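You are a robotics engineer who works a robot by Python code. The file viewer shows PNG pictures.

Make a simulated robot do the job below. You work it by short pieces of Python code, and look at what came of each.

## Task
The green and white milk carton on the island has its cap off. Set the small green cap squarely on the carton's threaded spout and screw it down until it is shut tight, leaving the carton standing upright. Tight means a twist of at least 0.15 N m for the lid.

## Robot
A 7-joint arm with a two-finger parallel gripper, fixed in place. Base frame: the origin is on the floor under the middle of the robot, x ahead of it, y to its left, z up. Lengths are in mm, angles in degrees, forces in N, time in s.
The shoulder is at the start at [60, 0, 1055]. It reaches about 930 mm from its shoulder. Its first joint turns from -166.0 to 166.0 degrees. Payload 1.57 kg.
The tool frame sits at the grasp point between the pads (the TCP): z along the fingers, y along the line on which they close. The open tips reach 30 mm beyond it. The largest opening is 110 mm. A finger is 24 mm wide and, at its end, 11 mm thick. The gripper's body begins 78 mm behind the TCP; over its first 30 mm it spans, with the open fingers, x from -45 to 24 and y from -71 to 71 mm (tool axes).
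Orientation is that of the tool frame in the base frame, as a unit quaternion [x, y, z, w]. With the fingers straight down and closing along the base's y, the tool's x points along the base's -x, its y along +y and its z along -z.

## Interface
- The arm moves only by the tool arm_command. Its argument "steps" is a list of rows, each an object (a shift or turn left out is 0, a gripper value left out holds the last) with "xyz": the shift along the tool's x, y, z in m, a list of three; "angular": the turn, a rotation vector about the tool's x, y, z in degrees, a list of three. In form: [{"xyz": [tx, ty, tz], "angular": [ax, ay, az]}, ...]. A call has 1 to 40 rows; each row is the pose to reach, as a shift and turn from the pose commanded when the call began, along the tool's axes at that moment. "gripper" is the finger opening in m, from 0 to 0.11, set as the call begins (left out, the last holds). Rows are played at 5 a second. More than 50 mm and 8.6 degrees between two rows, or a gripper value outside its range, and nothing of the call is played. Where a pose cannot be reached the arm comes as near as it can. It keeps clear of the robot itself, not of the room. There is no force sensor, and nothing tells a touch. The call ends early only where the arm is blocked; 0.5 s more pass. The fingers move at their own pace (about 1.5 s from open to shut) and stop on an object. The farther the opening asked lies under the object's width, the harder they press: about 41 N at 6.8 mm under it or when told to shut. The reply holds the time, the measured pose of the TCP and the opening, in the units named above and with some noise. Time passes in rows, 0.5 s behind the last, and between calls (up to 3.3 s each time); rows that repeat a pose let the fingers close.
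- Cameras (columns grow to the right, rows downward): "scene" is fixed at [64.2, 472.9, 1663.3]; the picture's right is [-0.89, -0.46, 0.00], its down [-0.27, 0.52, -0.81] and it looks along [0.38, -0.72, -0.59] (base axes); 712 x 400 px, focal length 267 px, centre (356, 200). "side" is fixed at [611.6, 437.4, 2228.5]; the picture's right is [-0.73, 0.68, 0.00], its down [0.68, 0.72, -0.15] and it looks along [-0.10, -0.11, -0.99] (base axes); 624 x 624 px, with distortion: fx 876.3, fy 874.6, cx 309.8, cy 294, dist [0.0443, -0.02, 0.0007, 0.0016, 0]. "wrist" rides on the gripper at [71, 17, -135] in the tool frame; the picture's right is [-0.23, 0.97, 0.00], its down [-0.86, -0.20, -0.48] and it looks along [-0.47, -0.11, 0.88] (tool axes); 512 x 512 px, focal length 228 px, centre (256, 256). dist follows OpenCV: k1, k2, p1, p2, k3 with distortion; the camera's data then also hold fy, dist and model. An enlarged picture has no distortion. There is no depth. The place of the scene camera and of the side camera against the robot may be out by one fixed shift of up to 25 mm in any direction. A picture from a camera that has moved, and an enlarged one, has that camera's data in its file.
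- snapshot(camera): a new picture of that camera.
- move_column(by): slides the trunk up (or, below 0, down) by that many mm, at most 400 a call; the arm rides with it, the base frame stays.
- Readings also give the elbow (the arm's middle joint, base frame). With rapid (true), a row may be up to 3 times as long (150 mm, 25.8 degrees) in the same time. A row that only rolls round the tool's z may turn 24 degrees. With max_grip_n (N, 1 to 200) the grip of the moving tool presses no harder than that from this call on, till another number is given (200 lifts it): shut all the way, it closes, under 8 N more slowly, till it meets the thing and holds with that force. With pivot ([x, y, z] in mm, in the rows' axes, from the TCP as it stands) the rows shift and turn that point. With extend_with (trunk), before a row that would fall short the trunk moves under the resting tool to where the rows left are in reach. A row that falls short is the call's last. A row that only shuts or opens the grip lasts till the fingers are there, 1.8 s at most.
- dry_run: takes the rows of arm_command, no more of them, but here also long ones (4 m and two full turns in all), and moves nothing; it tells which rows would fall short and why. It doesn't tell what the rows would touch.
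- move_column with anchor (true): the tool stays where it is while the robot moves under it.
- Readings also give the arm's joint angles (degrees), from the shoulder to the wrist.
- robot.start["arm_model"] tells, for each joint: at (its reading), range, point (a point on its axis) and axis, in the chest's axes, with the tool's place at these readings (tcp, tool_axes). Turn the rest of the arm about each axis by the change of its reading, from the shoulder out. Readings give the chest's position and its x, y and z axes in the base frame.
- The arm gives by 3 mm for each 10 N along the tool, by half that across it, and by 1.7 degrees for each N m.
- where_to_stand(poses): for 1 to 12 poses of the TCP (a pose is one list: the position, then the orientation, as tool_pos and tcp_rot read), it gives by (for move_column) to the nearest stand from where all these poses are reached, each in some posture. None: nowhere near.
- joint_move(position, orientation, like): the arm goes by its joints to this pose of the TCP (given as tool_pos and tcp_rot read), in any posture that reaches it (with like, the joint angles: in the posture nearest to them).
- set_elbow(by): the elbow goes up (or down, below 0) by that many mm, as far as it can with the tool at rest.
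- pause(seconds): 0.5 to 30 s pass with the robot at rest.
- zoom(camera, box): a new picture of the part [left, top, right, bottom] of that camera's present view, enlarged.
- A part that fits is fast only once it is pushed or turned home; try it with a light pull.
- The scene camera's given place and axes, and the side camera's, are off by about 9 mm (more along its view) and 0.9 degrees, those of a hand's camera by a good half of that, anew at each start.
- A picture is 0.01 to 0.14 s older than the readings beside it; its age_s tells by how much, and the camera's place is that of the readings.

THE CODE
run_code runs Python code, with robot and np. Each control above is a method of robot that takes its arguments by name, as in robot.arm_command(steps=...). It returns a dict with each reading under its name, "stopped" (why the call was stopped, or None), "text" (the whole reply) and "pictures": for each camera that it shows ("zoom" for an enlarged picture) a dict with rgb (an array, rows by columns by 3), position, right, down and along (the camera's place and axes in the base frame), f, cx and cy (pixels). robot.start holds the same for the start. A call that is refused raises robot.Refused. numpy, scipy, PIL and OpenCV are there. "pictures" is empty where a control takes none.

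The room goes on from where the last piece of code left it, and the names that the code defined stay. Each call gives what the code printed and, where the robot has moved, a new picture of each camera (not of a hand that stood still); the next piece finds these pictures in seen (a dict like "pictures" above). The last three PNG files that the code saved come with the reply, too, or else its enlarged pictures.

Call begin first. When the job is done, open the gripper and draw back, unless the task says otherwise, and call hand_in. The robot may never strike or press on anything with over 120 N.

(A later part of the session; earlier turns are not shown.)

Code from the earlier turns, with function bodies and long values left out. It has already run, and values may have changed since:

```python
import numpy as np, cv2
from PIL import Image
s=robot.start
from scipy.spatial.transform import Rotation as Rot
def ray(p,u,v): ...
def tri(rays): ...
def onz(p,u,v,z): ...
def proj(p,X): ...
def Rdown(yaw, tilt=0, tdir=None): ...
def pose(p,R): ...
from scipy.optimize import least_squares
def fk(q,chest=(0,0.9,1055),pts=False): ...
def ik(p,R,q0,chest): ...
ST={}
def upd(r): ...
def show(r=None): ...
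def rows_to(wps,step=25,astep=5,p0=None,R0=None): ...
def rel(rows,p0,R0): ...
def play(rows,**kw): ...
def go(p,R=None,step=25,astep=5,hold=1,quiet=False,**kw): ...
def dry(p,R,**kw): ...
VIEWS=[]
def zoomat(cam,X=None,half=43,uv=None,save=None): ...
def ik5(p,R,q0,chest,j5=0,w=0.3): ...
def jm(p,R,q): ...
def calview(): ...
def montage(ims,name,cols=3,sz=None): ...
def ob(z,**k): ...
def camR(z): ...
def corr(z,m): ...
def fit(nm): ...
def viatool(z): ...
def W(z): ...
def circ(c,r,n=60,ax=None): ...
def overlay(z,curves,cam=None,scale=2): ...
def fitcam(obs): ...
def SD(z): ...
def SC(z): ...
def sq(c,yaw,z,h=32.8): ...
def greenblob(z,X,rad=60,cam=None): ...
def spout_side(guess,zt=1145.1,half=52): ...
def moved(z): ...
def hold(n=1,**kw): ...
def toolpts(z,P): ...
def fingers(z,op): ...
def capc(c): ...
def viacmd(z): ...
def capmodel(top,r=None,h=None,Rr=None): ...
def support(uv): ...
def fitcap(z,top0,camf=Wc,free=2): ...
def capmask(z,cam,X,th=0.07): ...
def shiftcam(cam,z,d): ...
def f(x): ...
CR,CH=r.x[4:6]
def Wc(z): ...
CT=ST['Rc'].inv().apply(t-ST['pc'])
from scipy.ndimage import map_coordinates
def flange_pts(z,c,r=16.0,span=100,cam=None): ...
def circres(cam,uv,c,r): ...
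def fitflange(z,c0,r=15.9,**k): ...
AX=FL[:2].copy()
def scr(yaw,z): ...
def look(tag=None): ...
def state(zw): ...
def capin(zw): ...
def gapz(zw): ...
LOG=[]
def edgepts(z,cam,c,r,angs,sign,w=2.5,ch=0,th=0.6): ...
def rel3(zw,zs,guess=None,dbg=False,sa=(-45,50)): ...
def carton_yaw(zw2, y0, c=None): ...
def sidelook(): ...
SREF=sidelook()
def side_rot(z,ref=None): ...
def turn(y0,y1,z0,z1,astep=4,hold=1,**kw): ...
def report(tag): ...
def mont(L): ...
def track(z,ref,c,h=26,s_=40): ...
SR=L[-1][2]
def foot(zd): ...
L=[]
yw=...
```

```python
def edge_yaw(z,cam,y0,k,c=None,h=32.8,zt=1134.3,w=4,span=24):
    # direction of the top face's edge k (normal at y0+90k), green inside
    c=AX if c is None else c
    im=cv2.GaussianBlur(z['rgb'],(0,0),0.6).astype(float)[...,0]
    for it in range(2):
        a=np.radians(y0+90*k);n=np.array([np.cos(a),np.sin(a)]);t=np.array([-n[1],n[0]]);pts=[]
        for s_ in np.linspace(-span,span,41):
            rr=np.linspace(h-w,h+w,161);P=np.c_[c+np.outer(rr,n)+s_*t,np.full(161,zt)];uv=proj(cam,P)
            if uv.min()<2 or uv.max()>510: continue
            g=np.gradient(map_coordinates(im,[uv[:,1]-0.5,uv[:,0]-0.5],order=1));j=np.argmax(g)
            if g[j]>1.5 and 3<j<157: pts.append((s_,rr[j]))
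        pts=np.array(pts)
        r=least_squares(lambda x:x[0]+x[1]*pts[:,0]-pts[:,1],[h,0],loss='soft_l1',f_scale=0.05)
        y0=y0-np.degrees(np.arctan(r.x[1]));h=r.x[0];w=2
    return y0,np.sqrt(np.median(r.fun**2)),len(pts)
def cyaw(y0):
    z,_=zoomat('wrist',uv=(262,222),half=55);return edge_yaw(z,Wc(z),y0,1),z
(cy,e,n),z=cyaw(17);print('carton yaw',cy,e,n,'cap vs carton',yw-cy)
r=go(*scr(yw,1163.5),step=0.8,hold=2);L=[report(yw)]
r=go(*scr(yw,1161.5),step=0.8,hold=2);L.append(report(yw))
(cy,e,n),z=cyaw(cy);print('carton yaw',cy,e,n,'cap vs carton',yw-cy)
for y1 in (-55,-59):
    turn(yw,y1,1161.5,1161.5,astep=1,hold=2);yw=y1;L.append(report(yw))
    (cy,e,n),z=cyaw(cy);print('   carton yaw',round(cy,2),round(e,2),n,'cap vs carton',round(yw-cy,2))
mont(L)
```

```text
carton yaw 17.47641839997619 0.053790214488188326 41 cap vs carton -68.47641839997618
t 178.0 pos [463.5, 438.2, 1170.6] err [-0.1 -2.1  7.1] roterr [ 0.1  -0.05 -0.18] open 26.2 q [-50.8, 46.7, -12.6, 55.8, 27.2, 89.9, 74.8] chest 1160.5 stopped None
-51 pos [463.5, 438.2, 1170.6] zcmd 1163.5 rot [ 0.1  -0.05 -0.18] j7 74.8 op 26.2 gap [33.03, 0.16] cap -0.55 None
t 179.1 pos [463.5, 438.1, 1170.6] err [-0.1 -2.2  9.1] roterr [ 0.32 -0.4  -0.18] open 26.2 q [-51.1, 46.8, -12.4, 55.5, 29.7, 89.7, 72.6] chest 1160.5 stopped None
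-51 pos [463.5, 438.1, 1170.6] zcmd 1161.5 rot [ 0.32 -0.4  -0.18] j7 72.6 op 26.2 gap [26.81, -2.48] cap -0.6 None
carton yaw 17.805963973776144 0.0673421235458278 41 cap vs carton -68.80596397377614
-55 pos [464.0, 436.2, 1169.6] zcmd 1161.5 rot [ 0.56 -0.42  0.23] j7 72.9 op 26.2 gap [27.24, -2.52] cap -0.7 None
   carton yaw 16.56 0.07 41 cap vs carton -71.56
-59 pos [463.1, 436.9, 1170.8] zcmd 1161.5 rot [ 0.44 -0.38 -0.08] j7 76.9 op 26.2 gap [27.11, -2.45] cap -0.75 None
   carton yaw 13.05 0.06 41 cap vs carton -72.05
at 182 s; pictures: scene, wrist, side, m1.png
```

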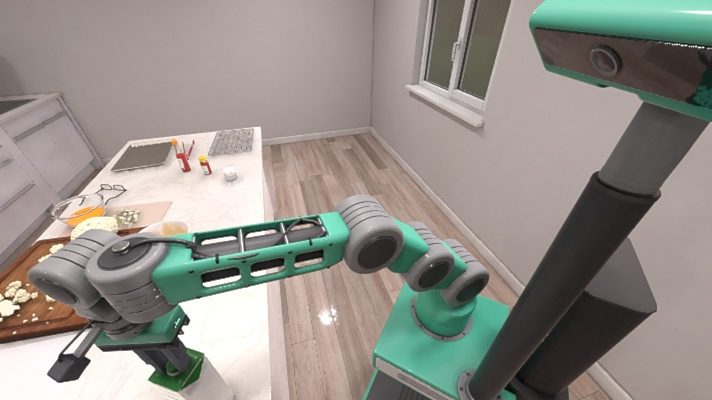

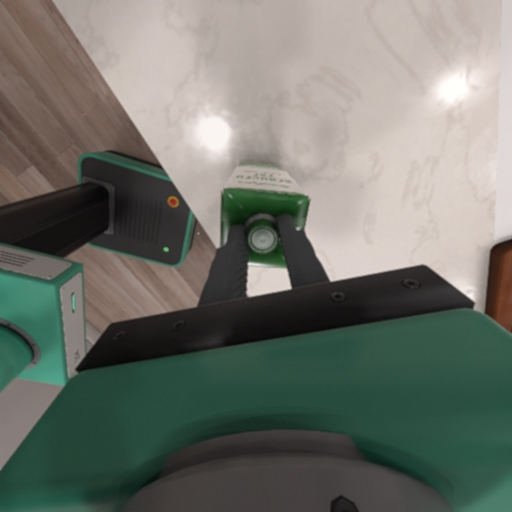

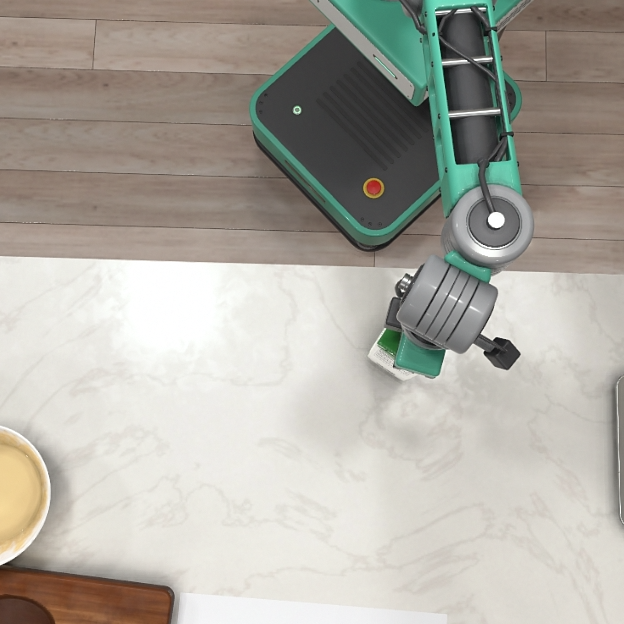

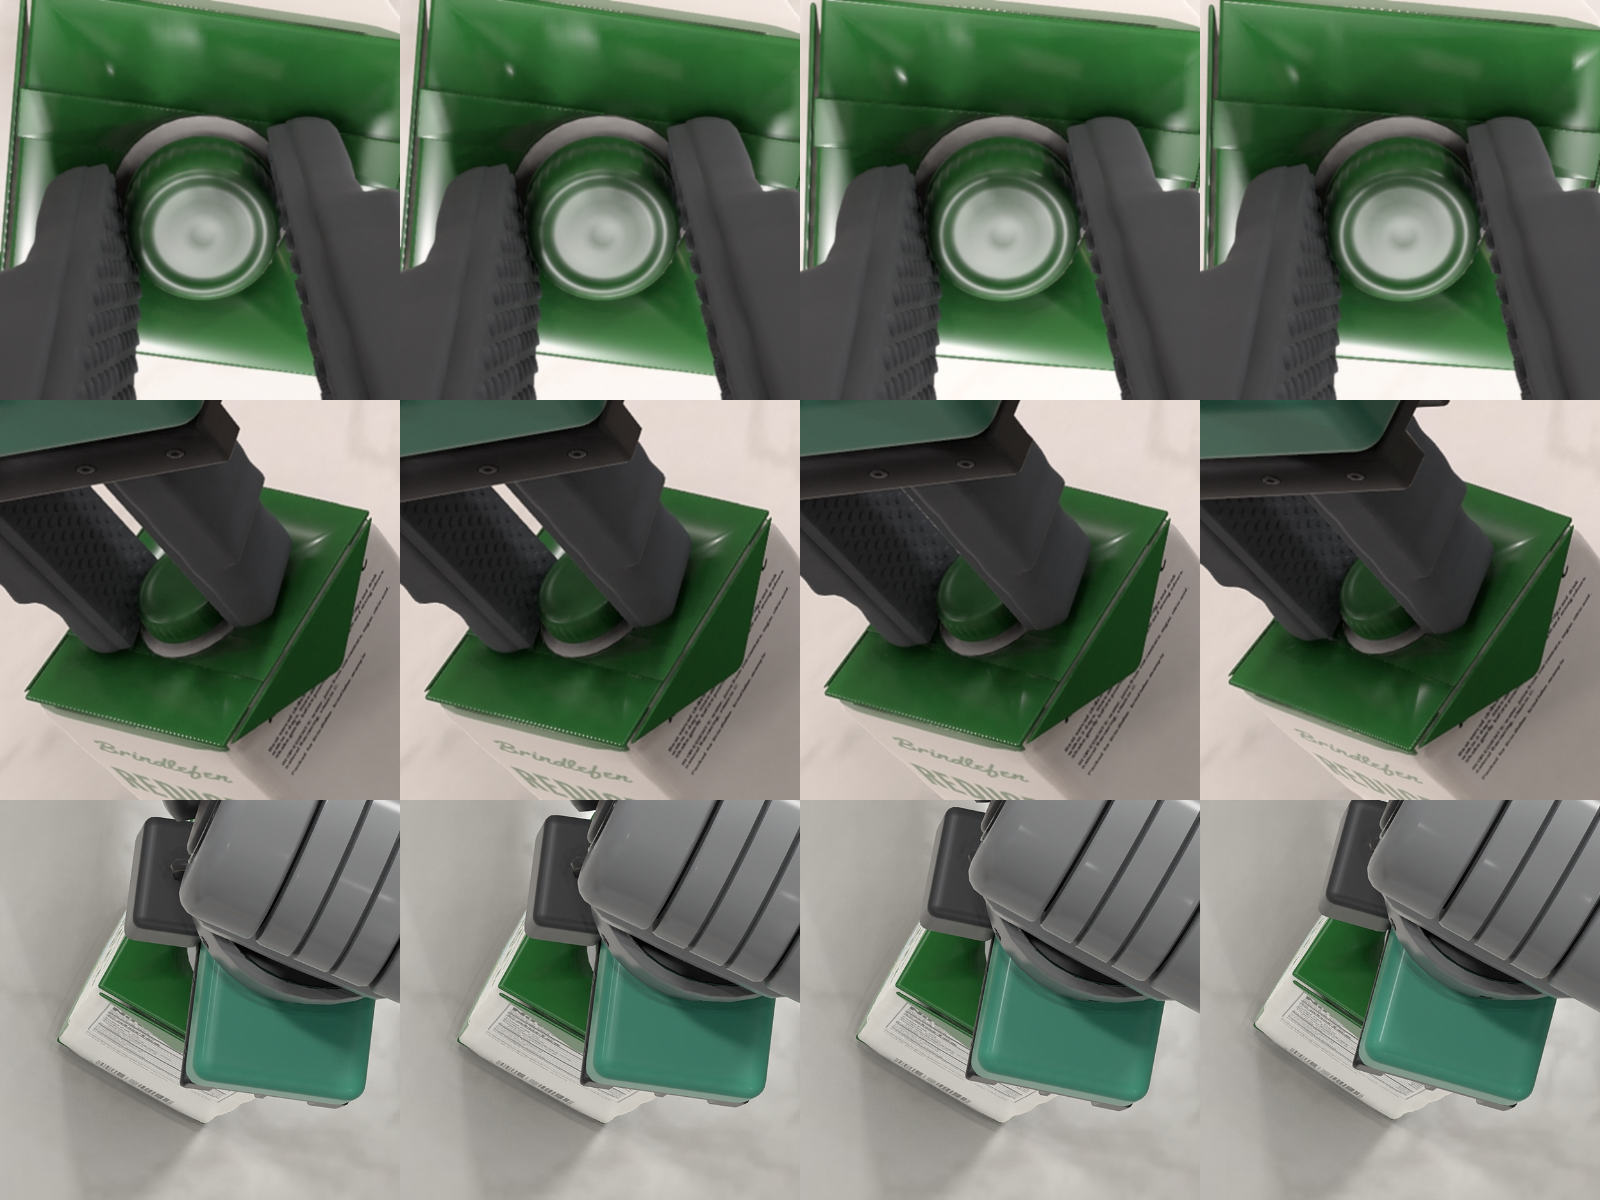

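```python
full=dict(robot.snapshot(camera='wrist')['pictures']['wrist']);full['pc']=ST['pc'].copy()+[0,-2,9];full['Rc']=ST['Rc']
cf=Wc(full);PS=SD(s['pictures']['side'])
print(tri([ray(cf,173,202),ray(PS,373,187)]),tri([ray(cf,166,249),ray(PS,297,110)]))
zb_=tri([ray(cf,173,202),ray(PS,373,187)])[0][2];zg_=tri([ray(cf,166,249),ray(PS,297,110)])[0][2]
ANC=[onz(cf,173,202,zb_),onz(cf,166,249,zg_),onz(cf,60,90,0),onz(cf,45,165,0),onz(cf,355,70,912.3),onz(cf,435,185,912.3),onz(cf,150,60,912.3),onz(cf,380,150,912.3),onz(cf,270,50,912.3)]
def anchors(dz=9,dy=-2):
    out=[];fz=dict(full);fz['pc']=ST['pc']+[0,dy,dz];fz['Rc']=ST['Rc']
    p=robot.snapshot(camera='wrist')['pictures']['wrist'];fz.update({k:p[k] for k in('f','cx','cy')});c=Wc(fz)
    for X in ANC:
        z,_=zoomat('wrist',uv=proj(c,X)[0],half=43);z['pc']=fz['pc'];out.append(z);VIEWS.pop()
    return out
AREF=anchors()
def patch(z,X,n=161):
    cam=Wc(z);sc=np.linalg.norm(X-Wc(AREF[0])['position'])/1356*1.5
    g=(np.arange(n)-n//2)*sc;xx,yy=np.meshgrid(g,g)
    P=X+np.stack([xx.ravel(),yy.ravel(),0*xx.ravel()],1);uv=proj(cam,P)
    im=z['rgb'].astype(np.float32).mean(2)
    v=map_coordinates(im,[uv[:,1]-.5,uv[:,0]-.5],order=1,mode='nearest').reshape(n,n).astype(np.float32)
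    return cv2.GaussianBlur(v,(0,0),1.2)-cv2.GaussianBlur(v,(0,0),8),sc
montage([np.repeat(np.clip(128+patch(z,X)[0]*15,0,255).astype(np.uint8)[...,None],3,2) for z,X in zip(AREF,ANC)],'m1.png',cols=5)
```

```text
(array([159.795, 121.31 , 256.668]), [1.8, 1.8]) (array([ 161.521, -135.1  ,  255.116]), [2.76, 2.76])
at 182 s; pictures: m1.png
```

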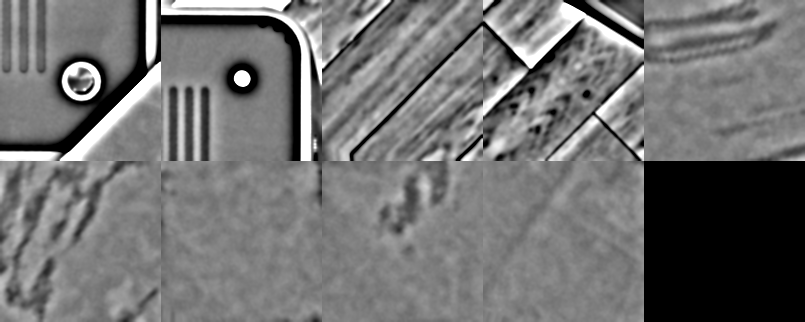

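```python
keep=[0,1,2,3,4,5,7];ANC=[ANC[i] for i in keep];AREF=[AREF[i] for i in keep]
HS=[24,24,50,45,55,55,55]
def truepose(A):
    obs=[]
    for z,z0,X,h in zip(A,AREF,ANC,HS):
        a,sc=patch(z0,X);b,_=patch(z,X);T=a[80-h:81+h,80-h:81+h]
        m=cv2.matchTemplate(b,T,cv2.TM_CCOEFF_NORMED);_,mx,_,(x,y)=cv2.minMaxLoc(m)
        if not(0<x<m.shape[1]-1 and 0<y<m.shape[0]-1) or mx<0.6: continue
        dx=(m[y,x-1]-m[y,x+1])/(2*(m[y,x-1]-2*mx+m[y,x+1]));dy=(m[y-1,x]-m[y+1,x])/(2*(m[y-1,x]-2*mx+m[y+1,x]))
        Xs=X+np.array([x+dx-(80-h),y+dy-(80-h),0])*sc
        obs.append((z,X,proj(Wc(z),Xs)[0]))
    def f(x):
        o=[]
        for z,X,uv in obs:
            z2=dict(z);z2['pc']=z['pc']+x[:3];z2['Rc']=Rot.from_rotvec(np.radians(x[3:]))*z['Rc'];o.append(proj(Wc(z2),X)[0]-uv)
        return np.concatenate(o)
    r=least_squares(f,np.zeros(6),loss='soft_l1',f_scale=0.5,diff_step=None)
    return A[0]['pc']+r.x[:3],r.x[3:],np.sqrt(np.mean(r.fun**2)),len(obs)
def meas(tag,dz=9,dy=-2):
    global cy
    p,rv,e,n=truepose(anchors(dz,dy))
    z,_=zoomat('wrist',uv=(262,222),half=55);z['pc']=p;z['Rc']=Rot.from_rotvec(np.radians(rv))*ST['Rc']
    cy,ee,nn=edge_yaw(z,Wc(z),cy,1,c=p[:2])
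    er=np.degrees((ST['R']*ST['Rc'].inv()).as_rotvec())
    print(tag,'p',np.round(p,2),'rot',np.round(rv,2),'fit',round(e,2),n,'| reading',ST['p'],np.round(er,2),'| carton',round(cy,2),'tool-carton',round(yw+rv[2]-cy,2))
    return p,rv
meas('same')
upd(robot.pause(seconds=1.0));meas('after 1 s')
for y1 in (-61,-63):
    turn(yw,y1,1161.5,1161.5,astep=1,hold=0);yw=y1;meas(yw)
```

```text
same p [ 463.65  438.33 1170.51] rot [ 0. -0.  0.] fit 0.03 7 | reading [ 463.1  436.9 1170.8] [ 0.44 -0.38 -0.08] | carton 13.12 tool-carton -72.12
after 1 s p [ 463.53  438.16 1170.54] rot [-0.02 -0.   -0.13] fit 0.19 7 | reading [ 462.9  436.7 1170.8] [ 0.34 -0.33 -0.33] | carton 12.92 tool-carton -72.05
-61 p [ 463.22  438.04 1170.69] rot [-0.02  0.11  0.25] fit 0.33 7 | reading [ 462.7  436.5 1170.8] [ 0.49 -0.29  0.17] | carton 11.96 tool-carton -72.71
-63 p [ 463.01  438.8  1170.33] rot [-0.04 -0.08  0.14] fit 0.4 7 | reading [ 462.3  436.3 1170.2] [ 0.37 -0.5   0.17] | carton 10.53 tool-carton -73.39
at 185 s; pictures: scene, wrist, side, 356_zoom.png, 357_zoom.png, 358_zoom.png
```

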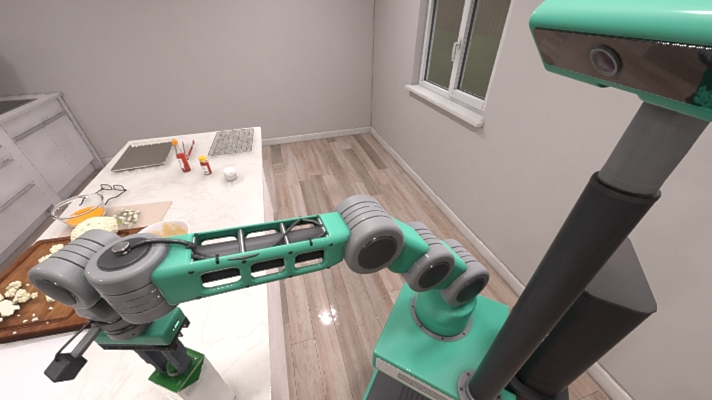

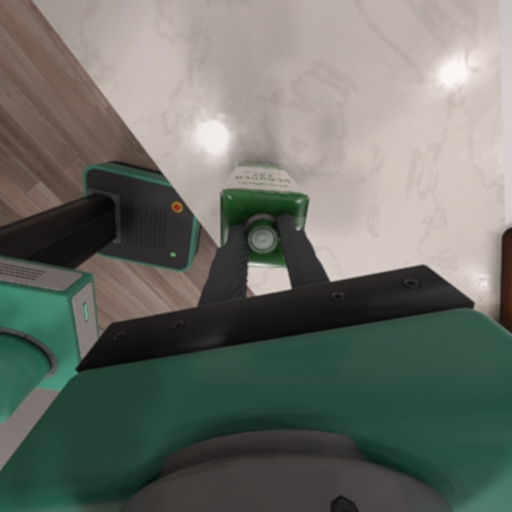

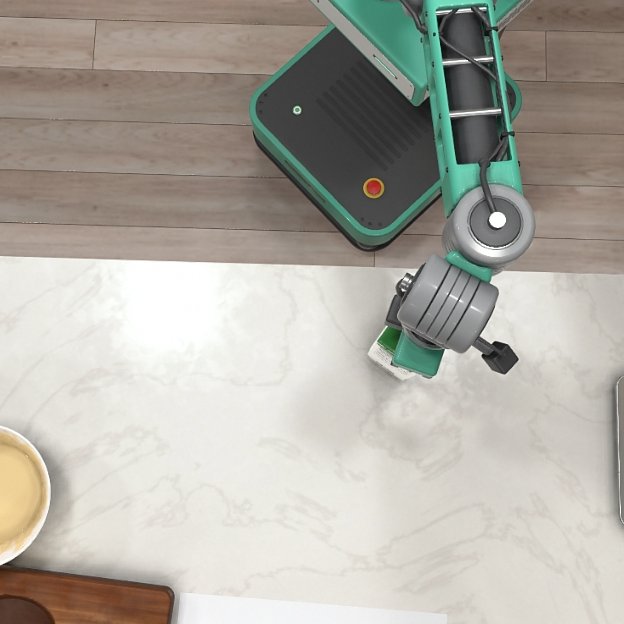

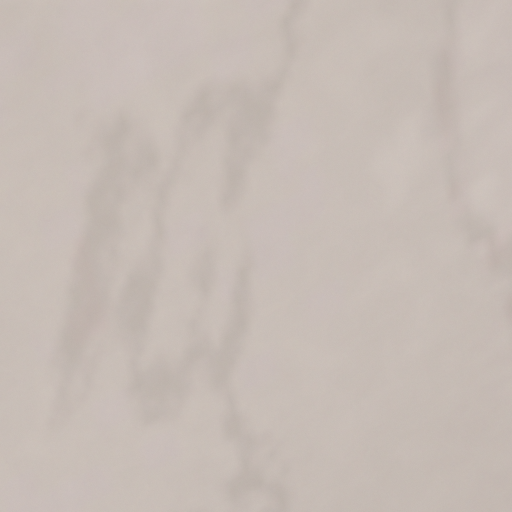

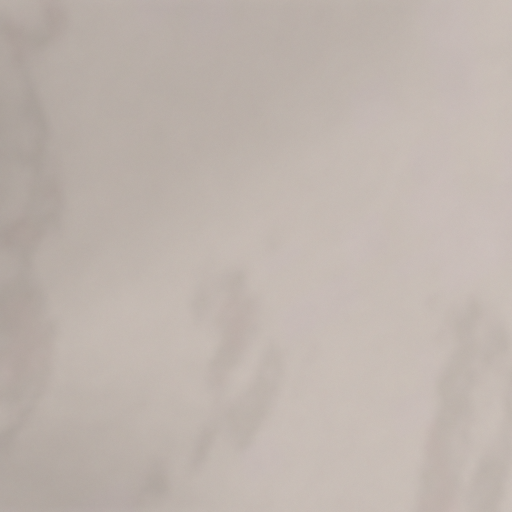

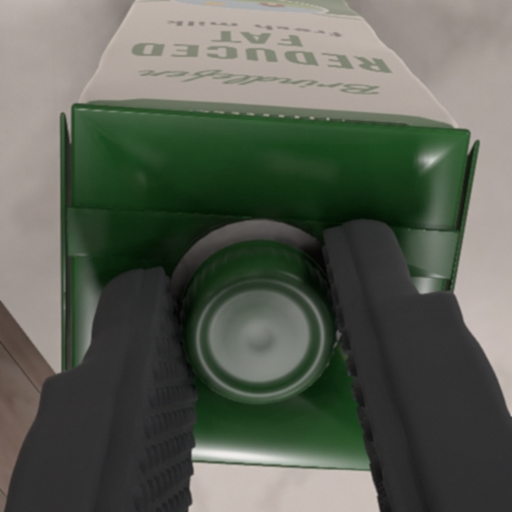

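```python
def ribs(zw):
    cam=Wc(zw);R=zw['Rc'];im=zw['rgb'].astype(float).mean(2);a0=np.arctan2(17,71)
    A=a0+np.radians(np.linspace(-55,55,440));rows=[]
    for h in np.linspace(2.0,9,28):
        P=zw['pc']+R.apply(np.stack([CT[0]+CR*np.cos(A),CT[1]+CR*np.sin(A),0*A+CT[2]-1+h],1));uv=proj(cam,P)
        rows.append(map_coordinates(im,[uv[:,1]-.5,uv[:,0]-.5],order=1))
    v=np.array(rows,np.float32);return cv2.GaussianBlur(v,(0,0),2)-cv2.GaussianBlur(v,(0,0),14)
RB=[ribs(l[0]) for l in LOG[-9:]]
def ribnow():
    zw,_=zoomat('wrist',uv=(262,232),half=43);RB.append(ribs(zw));return capin(zw)
print(ribnow())
hold(3,gripper=0.0,max_grip_n=200)
go(*scr(yw,1157.7),step=0.8,hold=1);meas('pressed',dz=12.5);print(ribnow())
for y1 in (-66,-69):
    turn(yw,y1,1157.7,1157.7,astep=1.5,hold=0);yw=y1;meas(yw,dz=12.5);print(ribnow())
im=np.concatenate([np.r_[np.clip(128+r_*25,0,255),np.zeros((2,440))] for r_ in RB]).astype(np.uint8)
Image.fromarray(cv2.resize(im,None,fx=2,fy=2)).save('m1.png')
```

```text
-0.8
t 185.4 pos [462.3, 436.2, 1170.2] err [-1.4 -4.1  8.7] roterr [ 0.27 -0.43  0.07] open 25.6 q [-51.3, 47.0, -12.5, 55.2, 32.0, 89.7, 82.3] chest 1160.4 stopped None
t 186.7 pos [462.2, 435.9, 1170.2] err [-1.5 -4.4 12.5] roterr [ 0.31 -0.59  0.07] open 25.6 q [-51.4, 47.1, -12.4, 55.1, 32.6, 89.6, 81.8] chest 1159.4 stopped None
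pressed p [ 462.83  437.75 1170.7 ] rot [-0.05 -0.21  0.05] fit 0.29 7 | reading [ 462.2  435.9 1170.2] [ 0.31 -0.59  0.07] | carton 10.42 tool-carton -73.37
-0.8
-66 p [ 462.83  437.35 1170.38] rot [ 0.06 -0.25  0.39] fit 0.38 7 | reading [ 463.1  435.5 1170.9] [ 0.36 -0.5   0.34] | carton 9.77 tool-carton -75.38
-0.8
-69 p [ 462.33  437.38 1170.54] rot [ 0.07 -0.31  0.16] fit 0.21 7 | reading [ 463.   435.4 1170.9] [ 0.37 -0.67  0.03] | carton 9.15 tool-carton -77.99
-0.8
at 189 s; pictures: scene, wrist, side, m1.png
```

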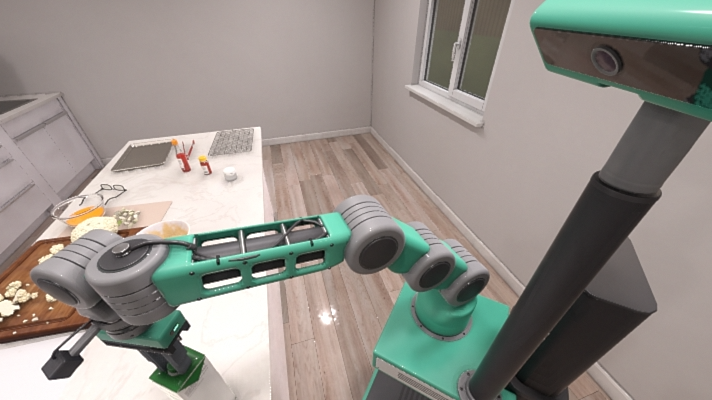

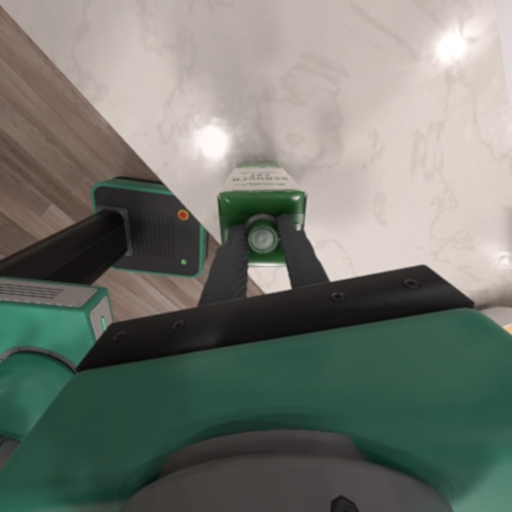

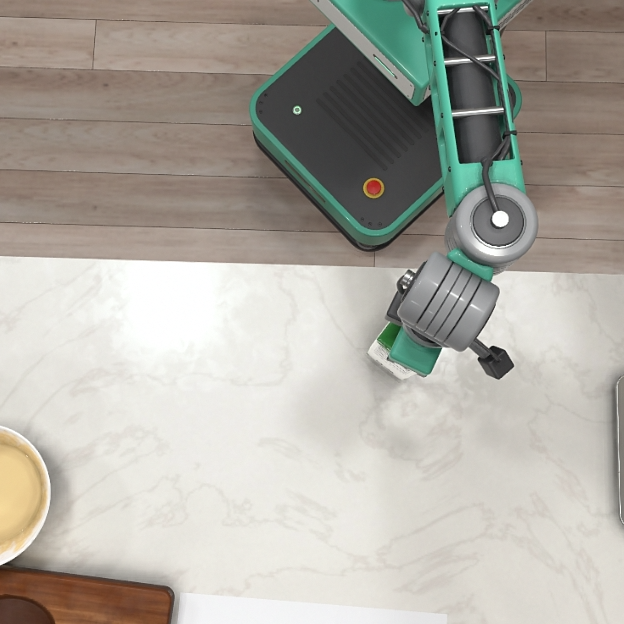

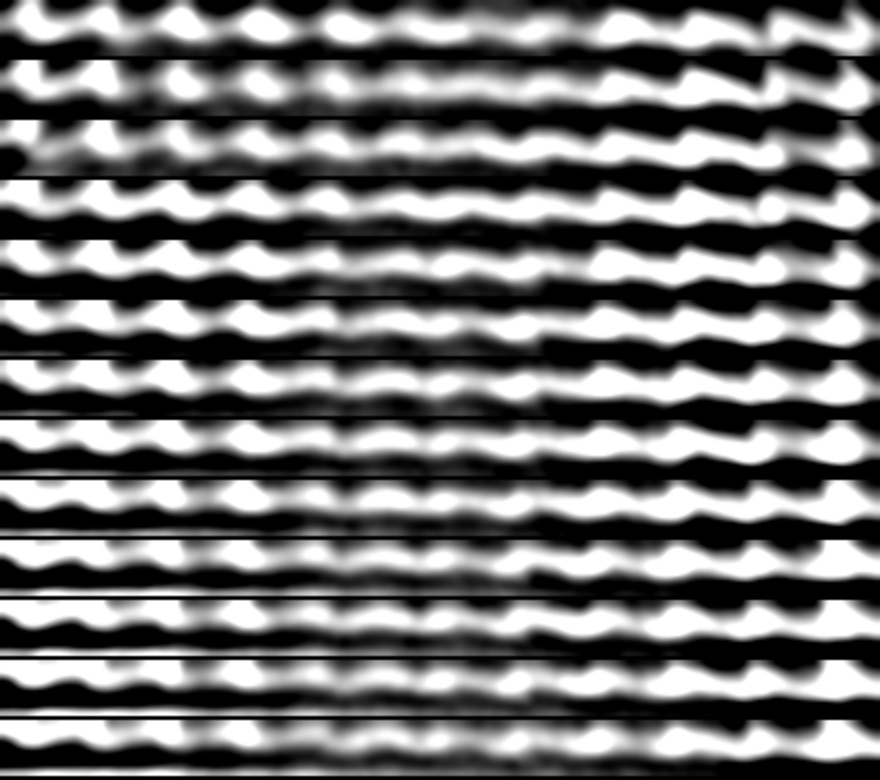

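```python
zd=sidelook();w=SD(zd)
p_,rv_=meas('now',dz=12.5)
c=np.array([462.3,437.4])
a=overlay(zd,[sq(c,cy,1134),sq(c,cy,912.5)],cam=w,scale=2)[400:1000,100:800]
b=overlay(SR,[sq((462.5,438.2),25,1134),sq(AX,25,912.5)],cam=SD(SR),scale=2)[400:1000,100:800]
montage([a,b],'m1.png',cols=2)
zs,_=zoomat('scene',uv=(190,367),half=33)
Image.fromarray(overlay(zs,[sq(c,cy,1134),sq(c,cy,912.5)],cam=SC(zs),scale=2)).save('m2.png')
```

```text
now p [ 462.33  437.38 1170.55] rot [ 0.07 -0.31  0.16] fit 0.22 7 | reading [ 463.   435.4 1170.9] [ 0.37 -0.67  0.03] | carton 9.08 tool-carton -77.92
at 189 s; pictures: m1.png, m2.png
```

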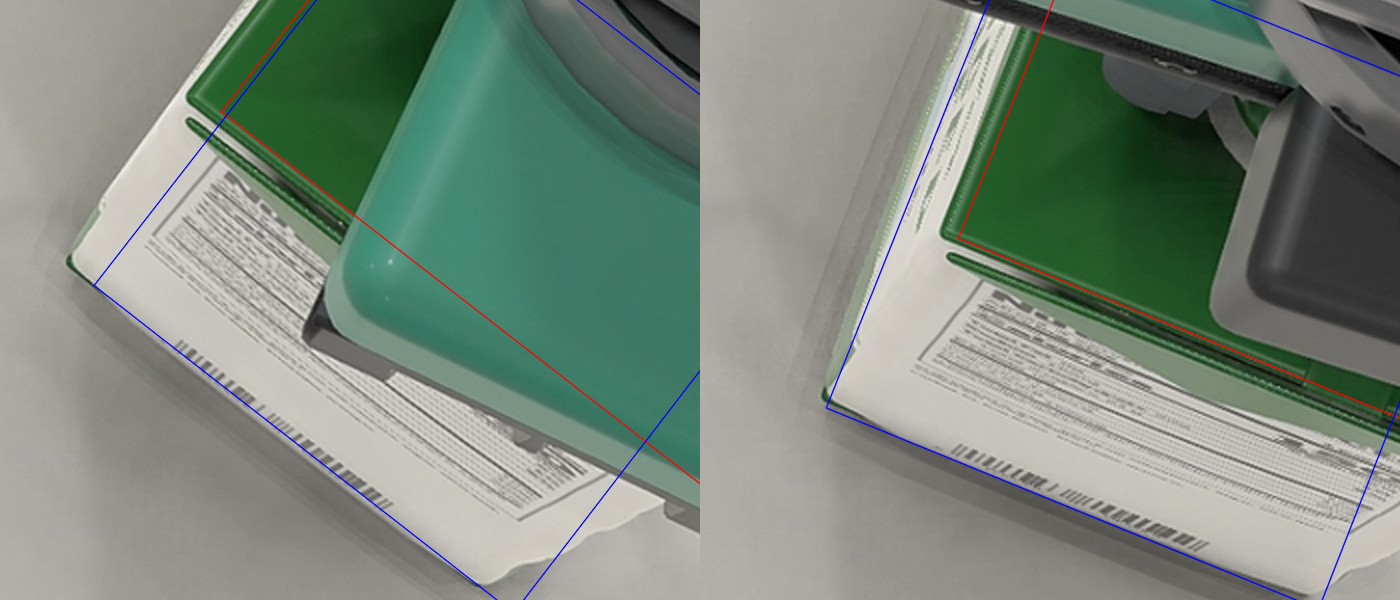

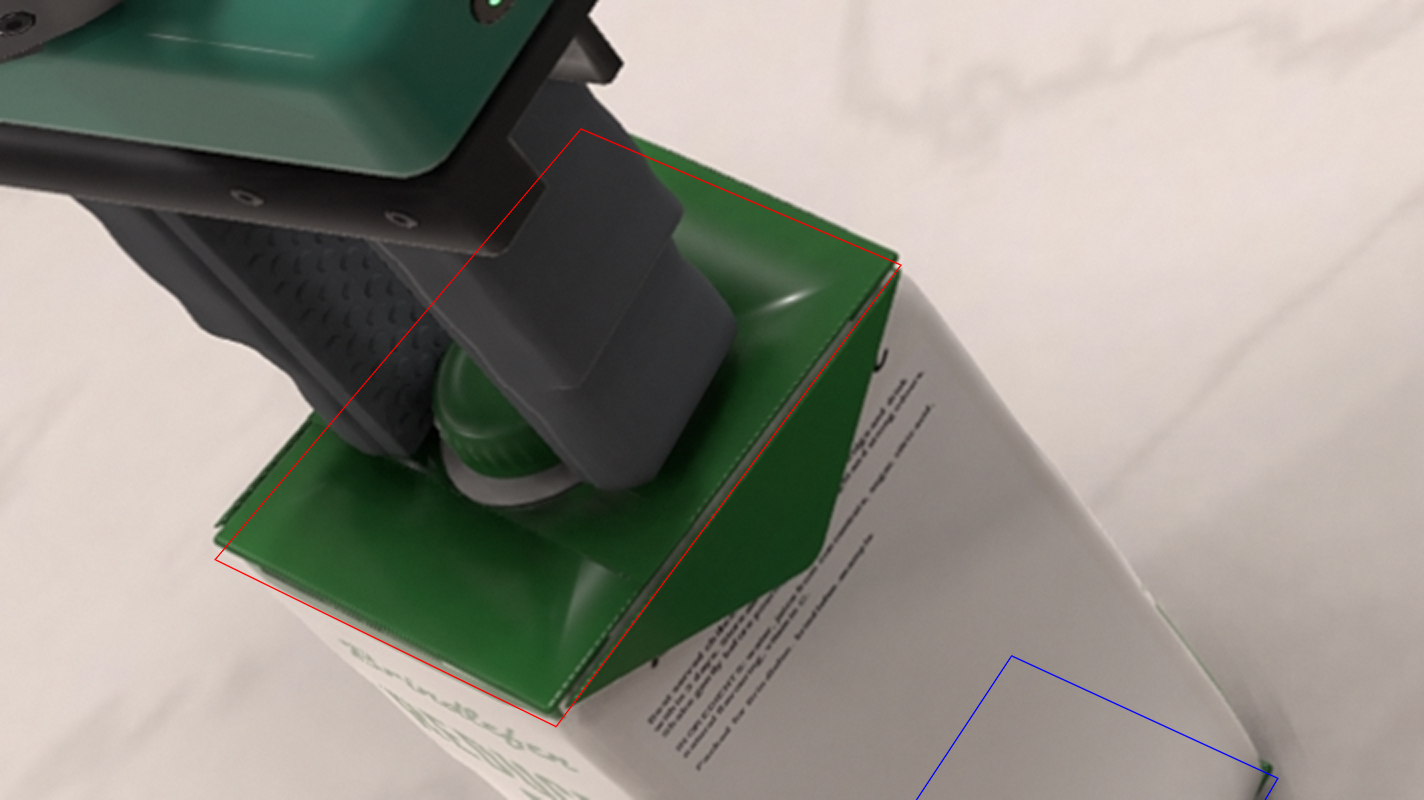

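```python
prev=-77.9
for y1 in (-72,-75,-78,-81,-84):
    turn(yw,y1,1157.7,1157.7,astep=1.5,hold=0);yw=y1;p_,rv_=meas(yw,dz=12.5);print(ribnow())
    cur=yw+rv_[2]-cy
    if prev-cur<0.5:break
    prev=cur
im=np.concatenate([np.r_[np.clip(128+r_*25,0,255),np.zeros((2,440))] for r_ in RB[11:]]).astype(np.uint8)
Image.fromarray(cv2.resize(im,None,fx=2,fy=2)).save('m1.png')
```

```text
-72 p [ 462.19  436.77 1170.39] rot [ 0.24 -0.2   0.36] fit 0.38 7 | reading [ 461.9  435.  1170.9] [ 0.49 -0.5   0.39] | carton 7.24 tool-carton -78.87
-0.8
-75 p [ 462.03  438.19 1170.05] rot [-0.07 -0.22  0.4 ] fit 0.52 7 | reading [ 461.6  435.5 1170.9] [ 0.41 -0.6   0.53] | carton 6.38 tool-carton -80.98
-0.8
-78 p [ 460.86  438.47 1170.36] rot [ 0.04 -0.09  0.23] fit 0.43 6 | reading [ 461.9  436.4 1169.8] [ 0.53 -0.43  0.18] | carton 3.49 tool-carton -81.26
-0.8
at 191 s; pictures: scene, wrist, side, m1.png
```

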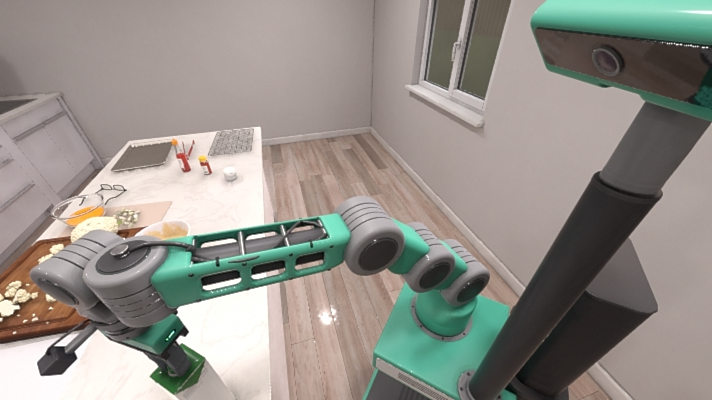

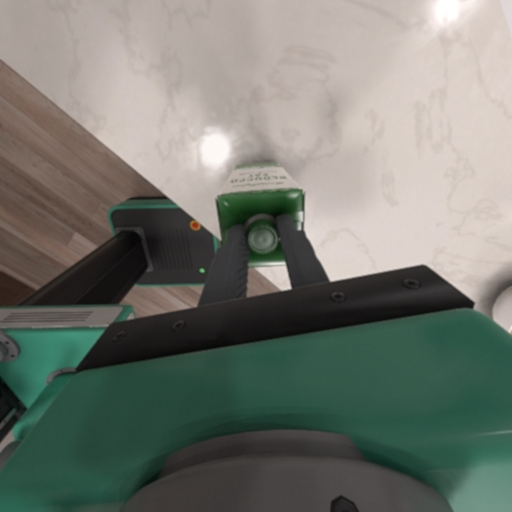

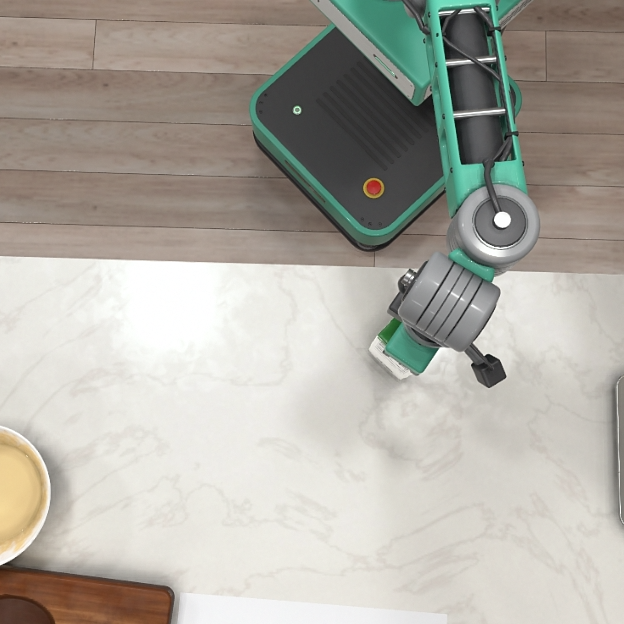

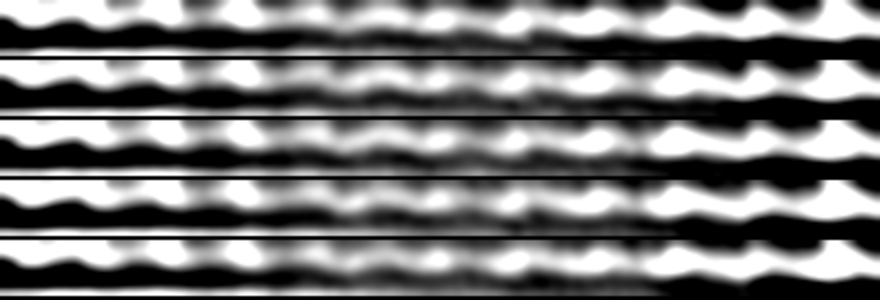

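```python
go(*scr(yw,1154.8),step=0.8,hold=1);print(ribnow())
prev=-81.26
for y1 in (-81,-84,-87,-90,-93):
    turn(yw,y1,1154.8,1154.8,astep=1.5,hold=0);yw=y1;p_,rv_=meas(yw,dz=15.5,dy=-3);ci=ribnow();print(ci)
    cur=yw+rv_[2]-cy
    if prev-cur<0.5 or ci<-1.1:break
    prev=cur
im=np.concatenate([np.r_[np.clip(128+r_*25,0,255),np.zeros((2,440))] for r_ in RB[15:]]).astype(np.uint8)
Image.fromarray(cv2.resize(im,None,fx=2,fy=2)).save('m1.png')
```

```text
t 192.2 pos [461.7, 436.3, 1169.8] err [-2.1 -4.  15. ] roterr [ 0.7  -0.42  0.18] open 25.6 q [-52.1, 48.1, -12.3, 53.4, 39.5, 90.1, 90.5] chest 1159.4 stopped None
-0.85
-81 p [ 461.4   437.76 1170.18] rot [ 0.31 -0.16  0.47] fit 0.33 6 | reading [ 461.6  436.5 1169.7] [ 0.54 -0.61  0.41] | carton 2.96 tool-carton -83.49
-0.85
-84 p [ 461.65  437.75 1169.7 ] rot [ 0.33 -0.25  0.5 ] fit 0.35 5 | reading [ 461.6  436.7 1169.7] [ 0.68 -0.61  0.41] | carton 2.36 tool-carton -85.86
-0.8
-87 p [ 461.78  438.39 1169.51] rot [ 0.27 -0.23  0.67] fit 0.22 5 | reading [ 460.8  437.3 1170.4] [ 0.74 -0.55  0.49] | carton 1.05 tool-carton -87.38
-0.8
-90 p [ 461.55  440.03 1169.7 ] rot [ 0.1  -0.16  0.47] fit 0.25 5 | reading [ 461.7  436.7 1169.4] [ 0.49 -0.49  0.49] | carton -1.01 tool-carton -88.52
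-0.8
-93 p [ 462.33  440.27 1169.9 ] rot [ 0.2  -0.26  0.64] fit 0.32 5 | reading [ 461.9  438.6 1170.1] [ 0.63 -0.66  0.57] | carton -3.67 tool-carton -88.69
-0.8
at 196 s; pictures: scene, wrist, side, m1.png
```

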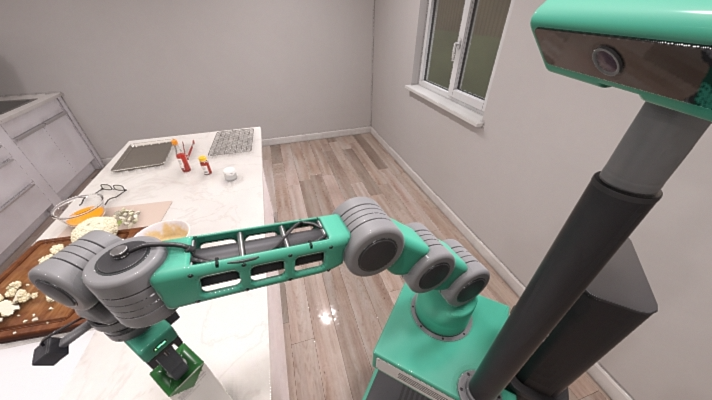

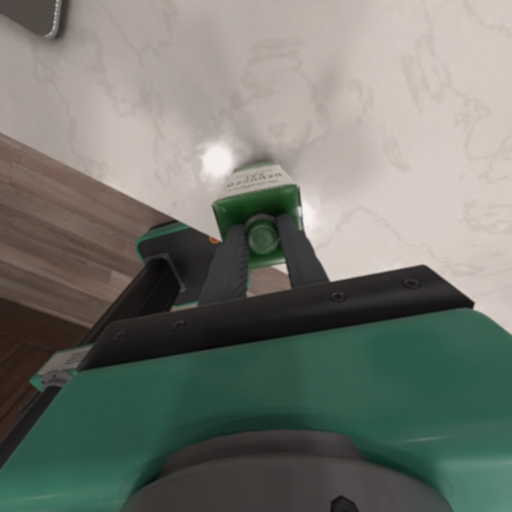

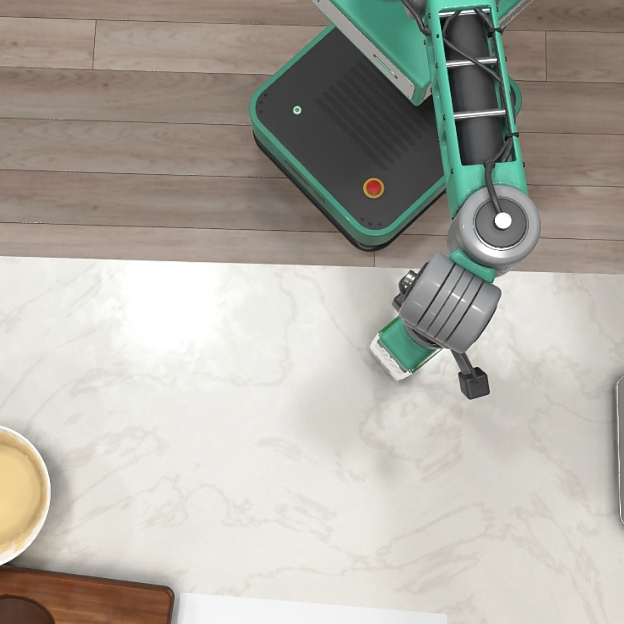

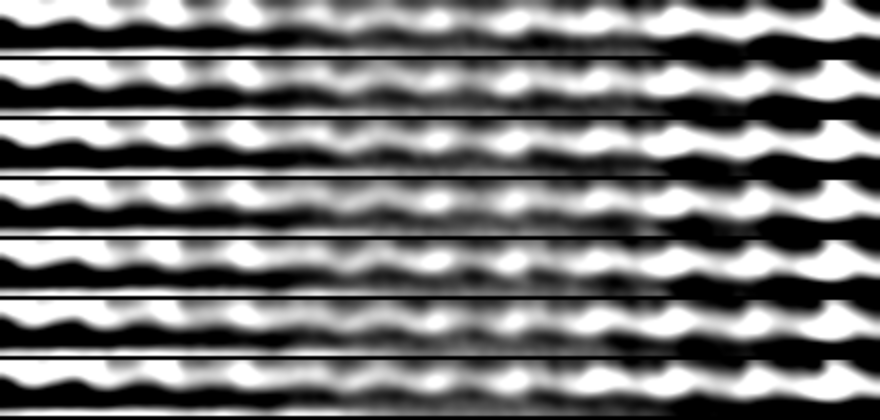

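```python
AX0=AX.copy()
go(*scr(yw,1163),step=1.5,hold=1)
AX=np.array([463.3,438.8])
go(*scr(yw,1169.3),step=1.2,hold=2);p_,rv_=meas('unloaded',dz=0,dy=0)
zs0,_=zoomat('scene',uv=(190,367),half=33)
go(*scr(yw,1177),step=1.5,hold=2);p_,rv_=meas('lifted',dz=0,dy=0);print(ribnow())
zw,zs=look();print(gapz(zw))
zs1,_=zoomat('scene',uv=(190,367),half=33)
montage([zs0['rgb'],zs1['rgb']],'m1.png',cols=2)
```

```text
t 197.9 pos [462.1, 438.1, 1170.8] err [-1.8 -2.2  7.8] roterr [ 0.22 -0.74  0.08] open 25.6 q [-51.3, 46.8, -12.6, 55.9, 29.6, 89.3, 114.5] chest 1159.8 stopped None
t 199.8 pos [463.3, 437.1, 1169.7] err [-0.2 -2.2  0.4] roterr [ 0.07 -0.57 -0.16] open 26.1 q [-50.3, 45.7, -12.7, 57.6, 22.2, 88.9, 121.3] chest 1159.5 stopped None
unloaded p [ 464.04  439.72 1170.11] rot [-0.24 -0.24 -0.04] fit 0.27 5 | reading [ 463.3  437.1 1169.7] [ 0.07 -0.57 -0.16] | carton -4.13 tool-carton -88.92
t 201.5 pos [462.1, 439.8, 1173.1] err [-1.4  0.5 -3.9] roterr [ 0.08 -0.08 -0.08] open 26.1 q [-49.1, 45.6, -13.1, 57.6, 12.6, 89.8, 129.5] chest 1159.5 stopped None
lifted p [ 463.47  442.38 1174.25] rot [-0.38  0.22  0.12] fit 0.29 5 | reading [ 462.1  439.8 1173.1] [ 0.08 -0.08 -0.08] | carton -3.69 tool-carton -89.19
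-0.7
(np.float64(32.65), np.float64(0.09))
at 202 s; pictures: scene, wrist, side, m1.png
```

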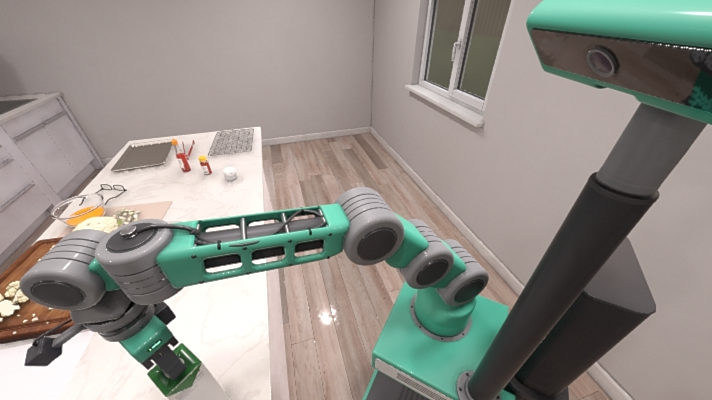

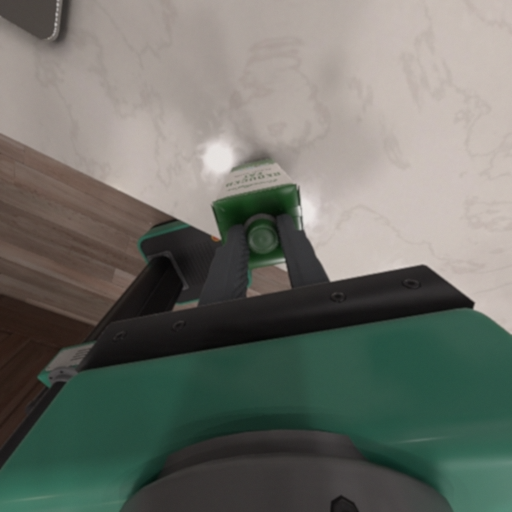

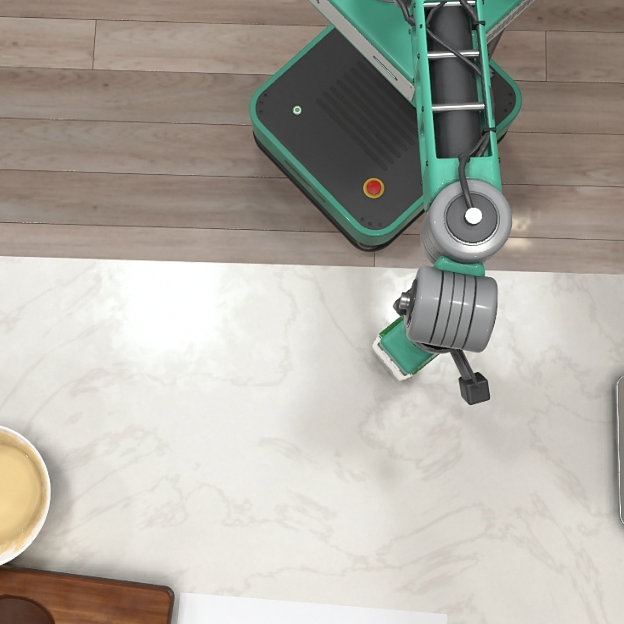

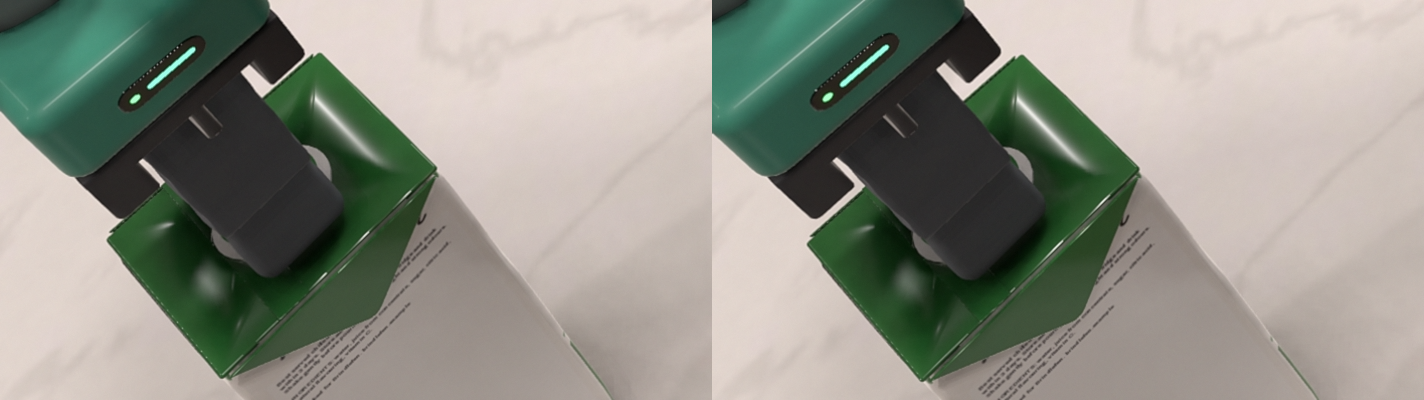

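```python
go(*scr(yw,1182),step=2)
turn(yw,yw+25,1182,1182,astep=2.5,hold=2);yw+=25;show()
go(*scr(yw,1174),step=2)
go(*scr(yw,1169.6),step=0.8,hold=2)
z,_=zoomat('wrist',uv=(262,222),half=55);cy=edge_yaw(z,Wc(z),21,1)[0];print('carton',cy,'tool-carton',yw-cy)
hold(5,gripper=0.05)
go(*scr(yw,1215),step=8)
zw,_=zoomat('wrist',uv=(262,215),half=43)
zs,_=zoomat('scene',uv=(180,367),half=33)
```

```text
t 202.8 pos [462.4, 440.2, 1180.0] err [-1.1  0.9 -2. ] roterr [ 0.25  0.07 -0.08] open 26.1 q [-48.6, 45.5, -13.3, 57.1, 9.0, 90.5, 132.5] chest 1160.6 stopped None
t 205.3 pos [464.6, 440.2, 1178.0] err [ 1.3  0.9 -4. ] roterr [-0.1   0.06 -0.14] open 26.1 q [-47.1, 45.4, -12.7, 56.7, -3.2, 90.6, 118.4] chest 1160.6 stopped None
t 207.2 pos [463.5, 438.6, 1174.0] err [ 0.2 -0.7  0. ] roterr [ 0.    0.   -0.14] open 26.1 q [-47.1, 44.6, -12.3, 58.0, -2.8, 89.6, 118.2] chest 1160.6 stopped None
t 208.9 pos [463.2, 440.5, 1171.5] err [-0.1  1.2  1.9] roterr [-0.03  0.16 -0.14] open 26.1 q [-47.2, 44.5, -12.0, 58.5, -2.1, 89.0, 117.5] chest 1160.7 stopped None
carton 21.17413917970554 tool-carton -89.17413917970555
t 211.5 pos [463.0, 439.3, 1169.3] err [-0.3  0.  -0.3] roterr [-0.03  0.16 -0.14] open 50.3 q [-47.2, 44.7, -11.9, 58.4, -2.2, 88.9, 117.6] chest 1160.6 stopped None
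t 213.1 pos [462.4, 439.2, 1213.4] err [-0.9 -0.1 -1.6] roterr [ 0.    0.   -0.14] open 50.3 q [-47.5, 48.0, -14.3, 49.0, 0.2, 97.3, 115.5] chest 1160.7 stopped None
at 213 s; pictures: scene, wrist, side, 530_zoom.png, 533_zoom.png, 534_zoom.png
```

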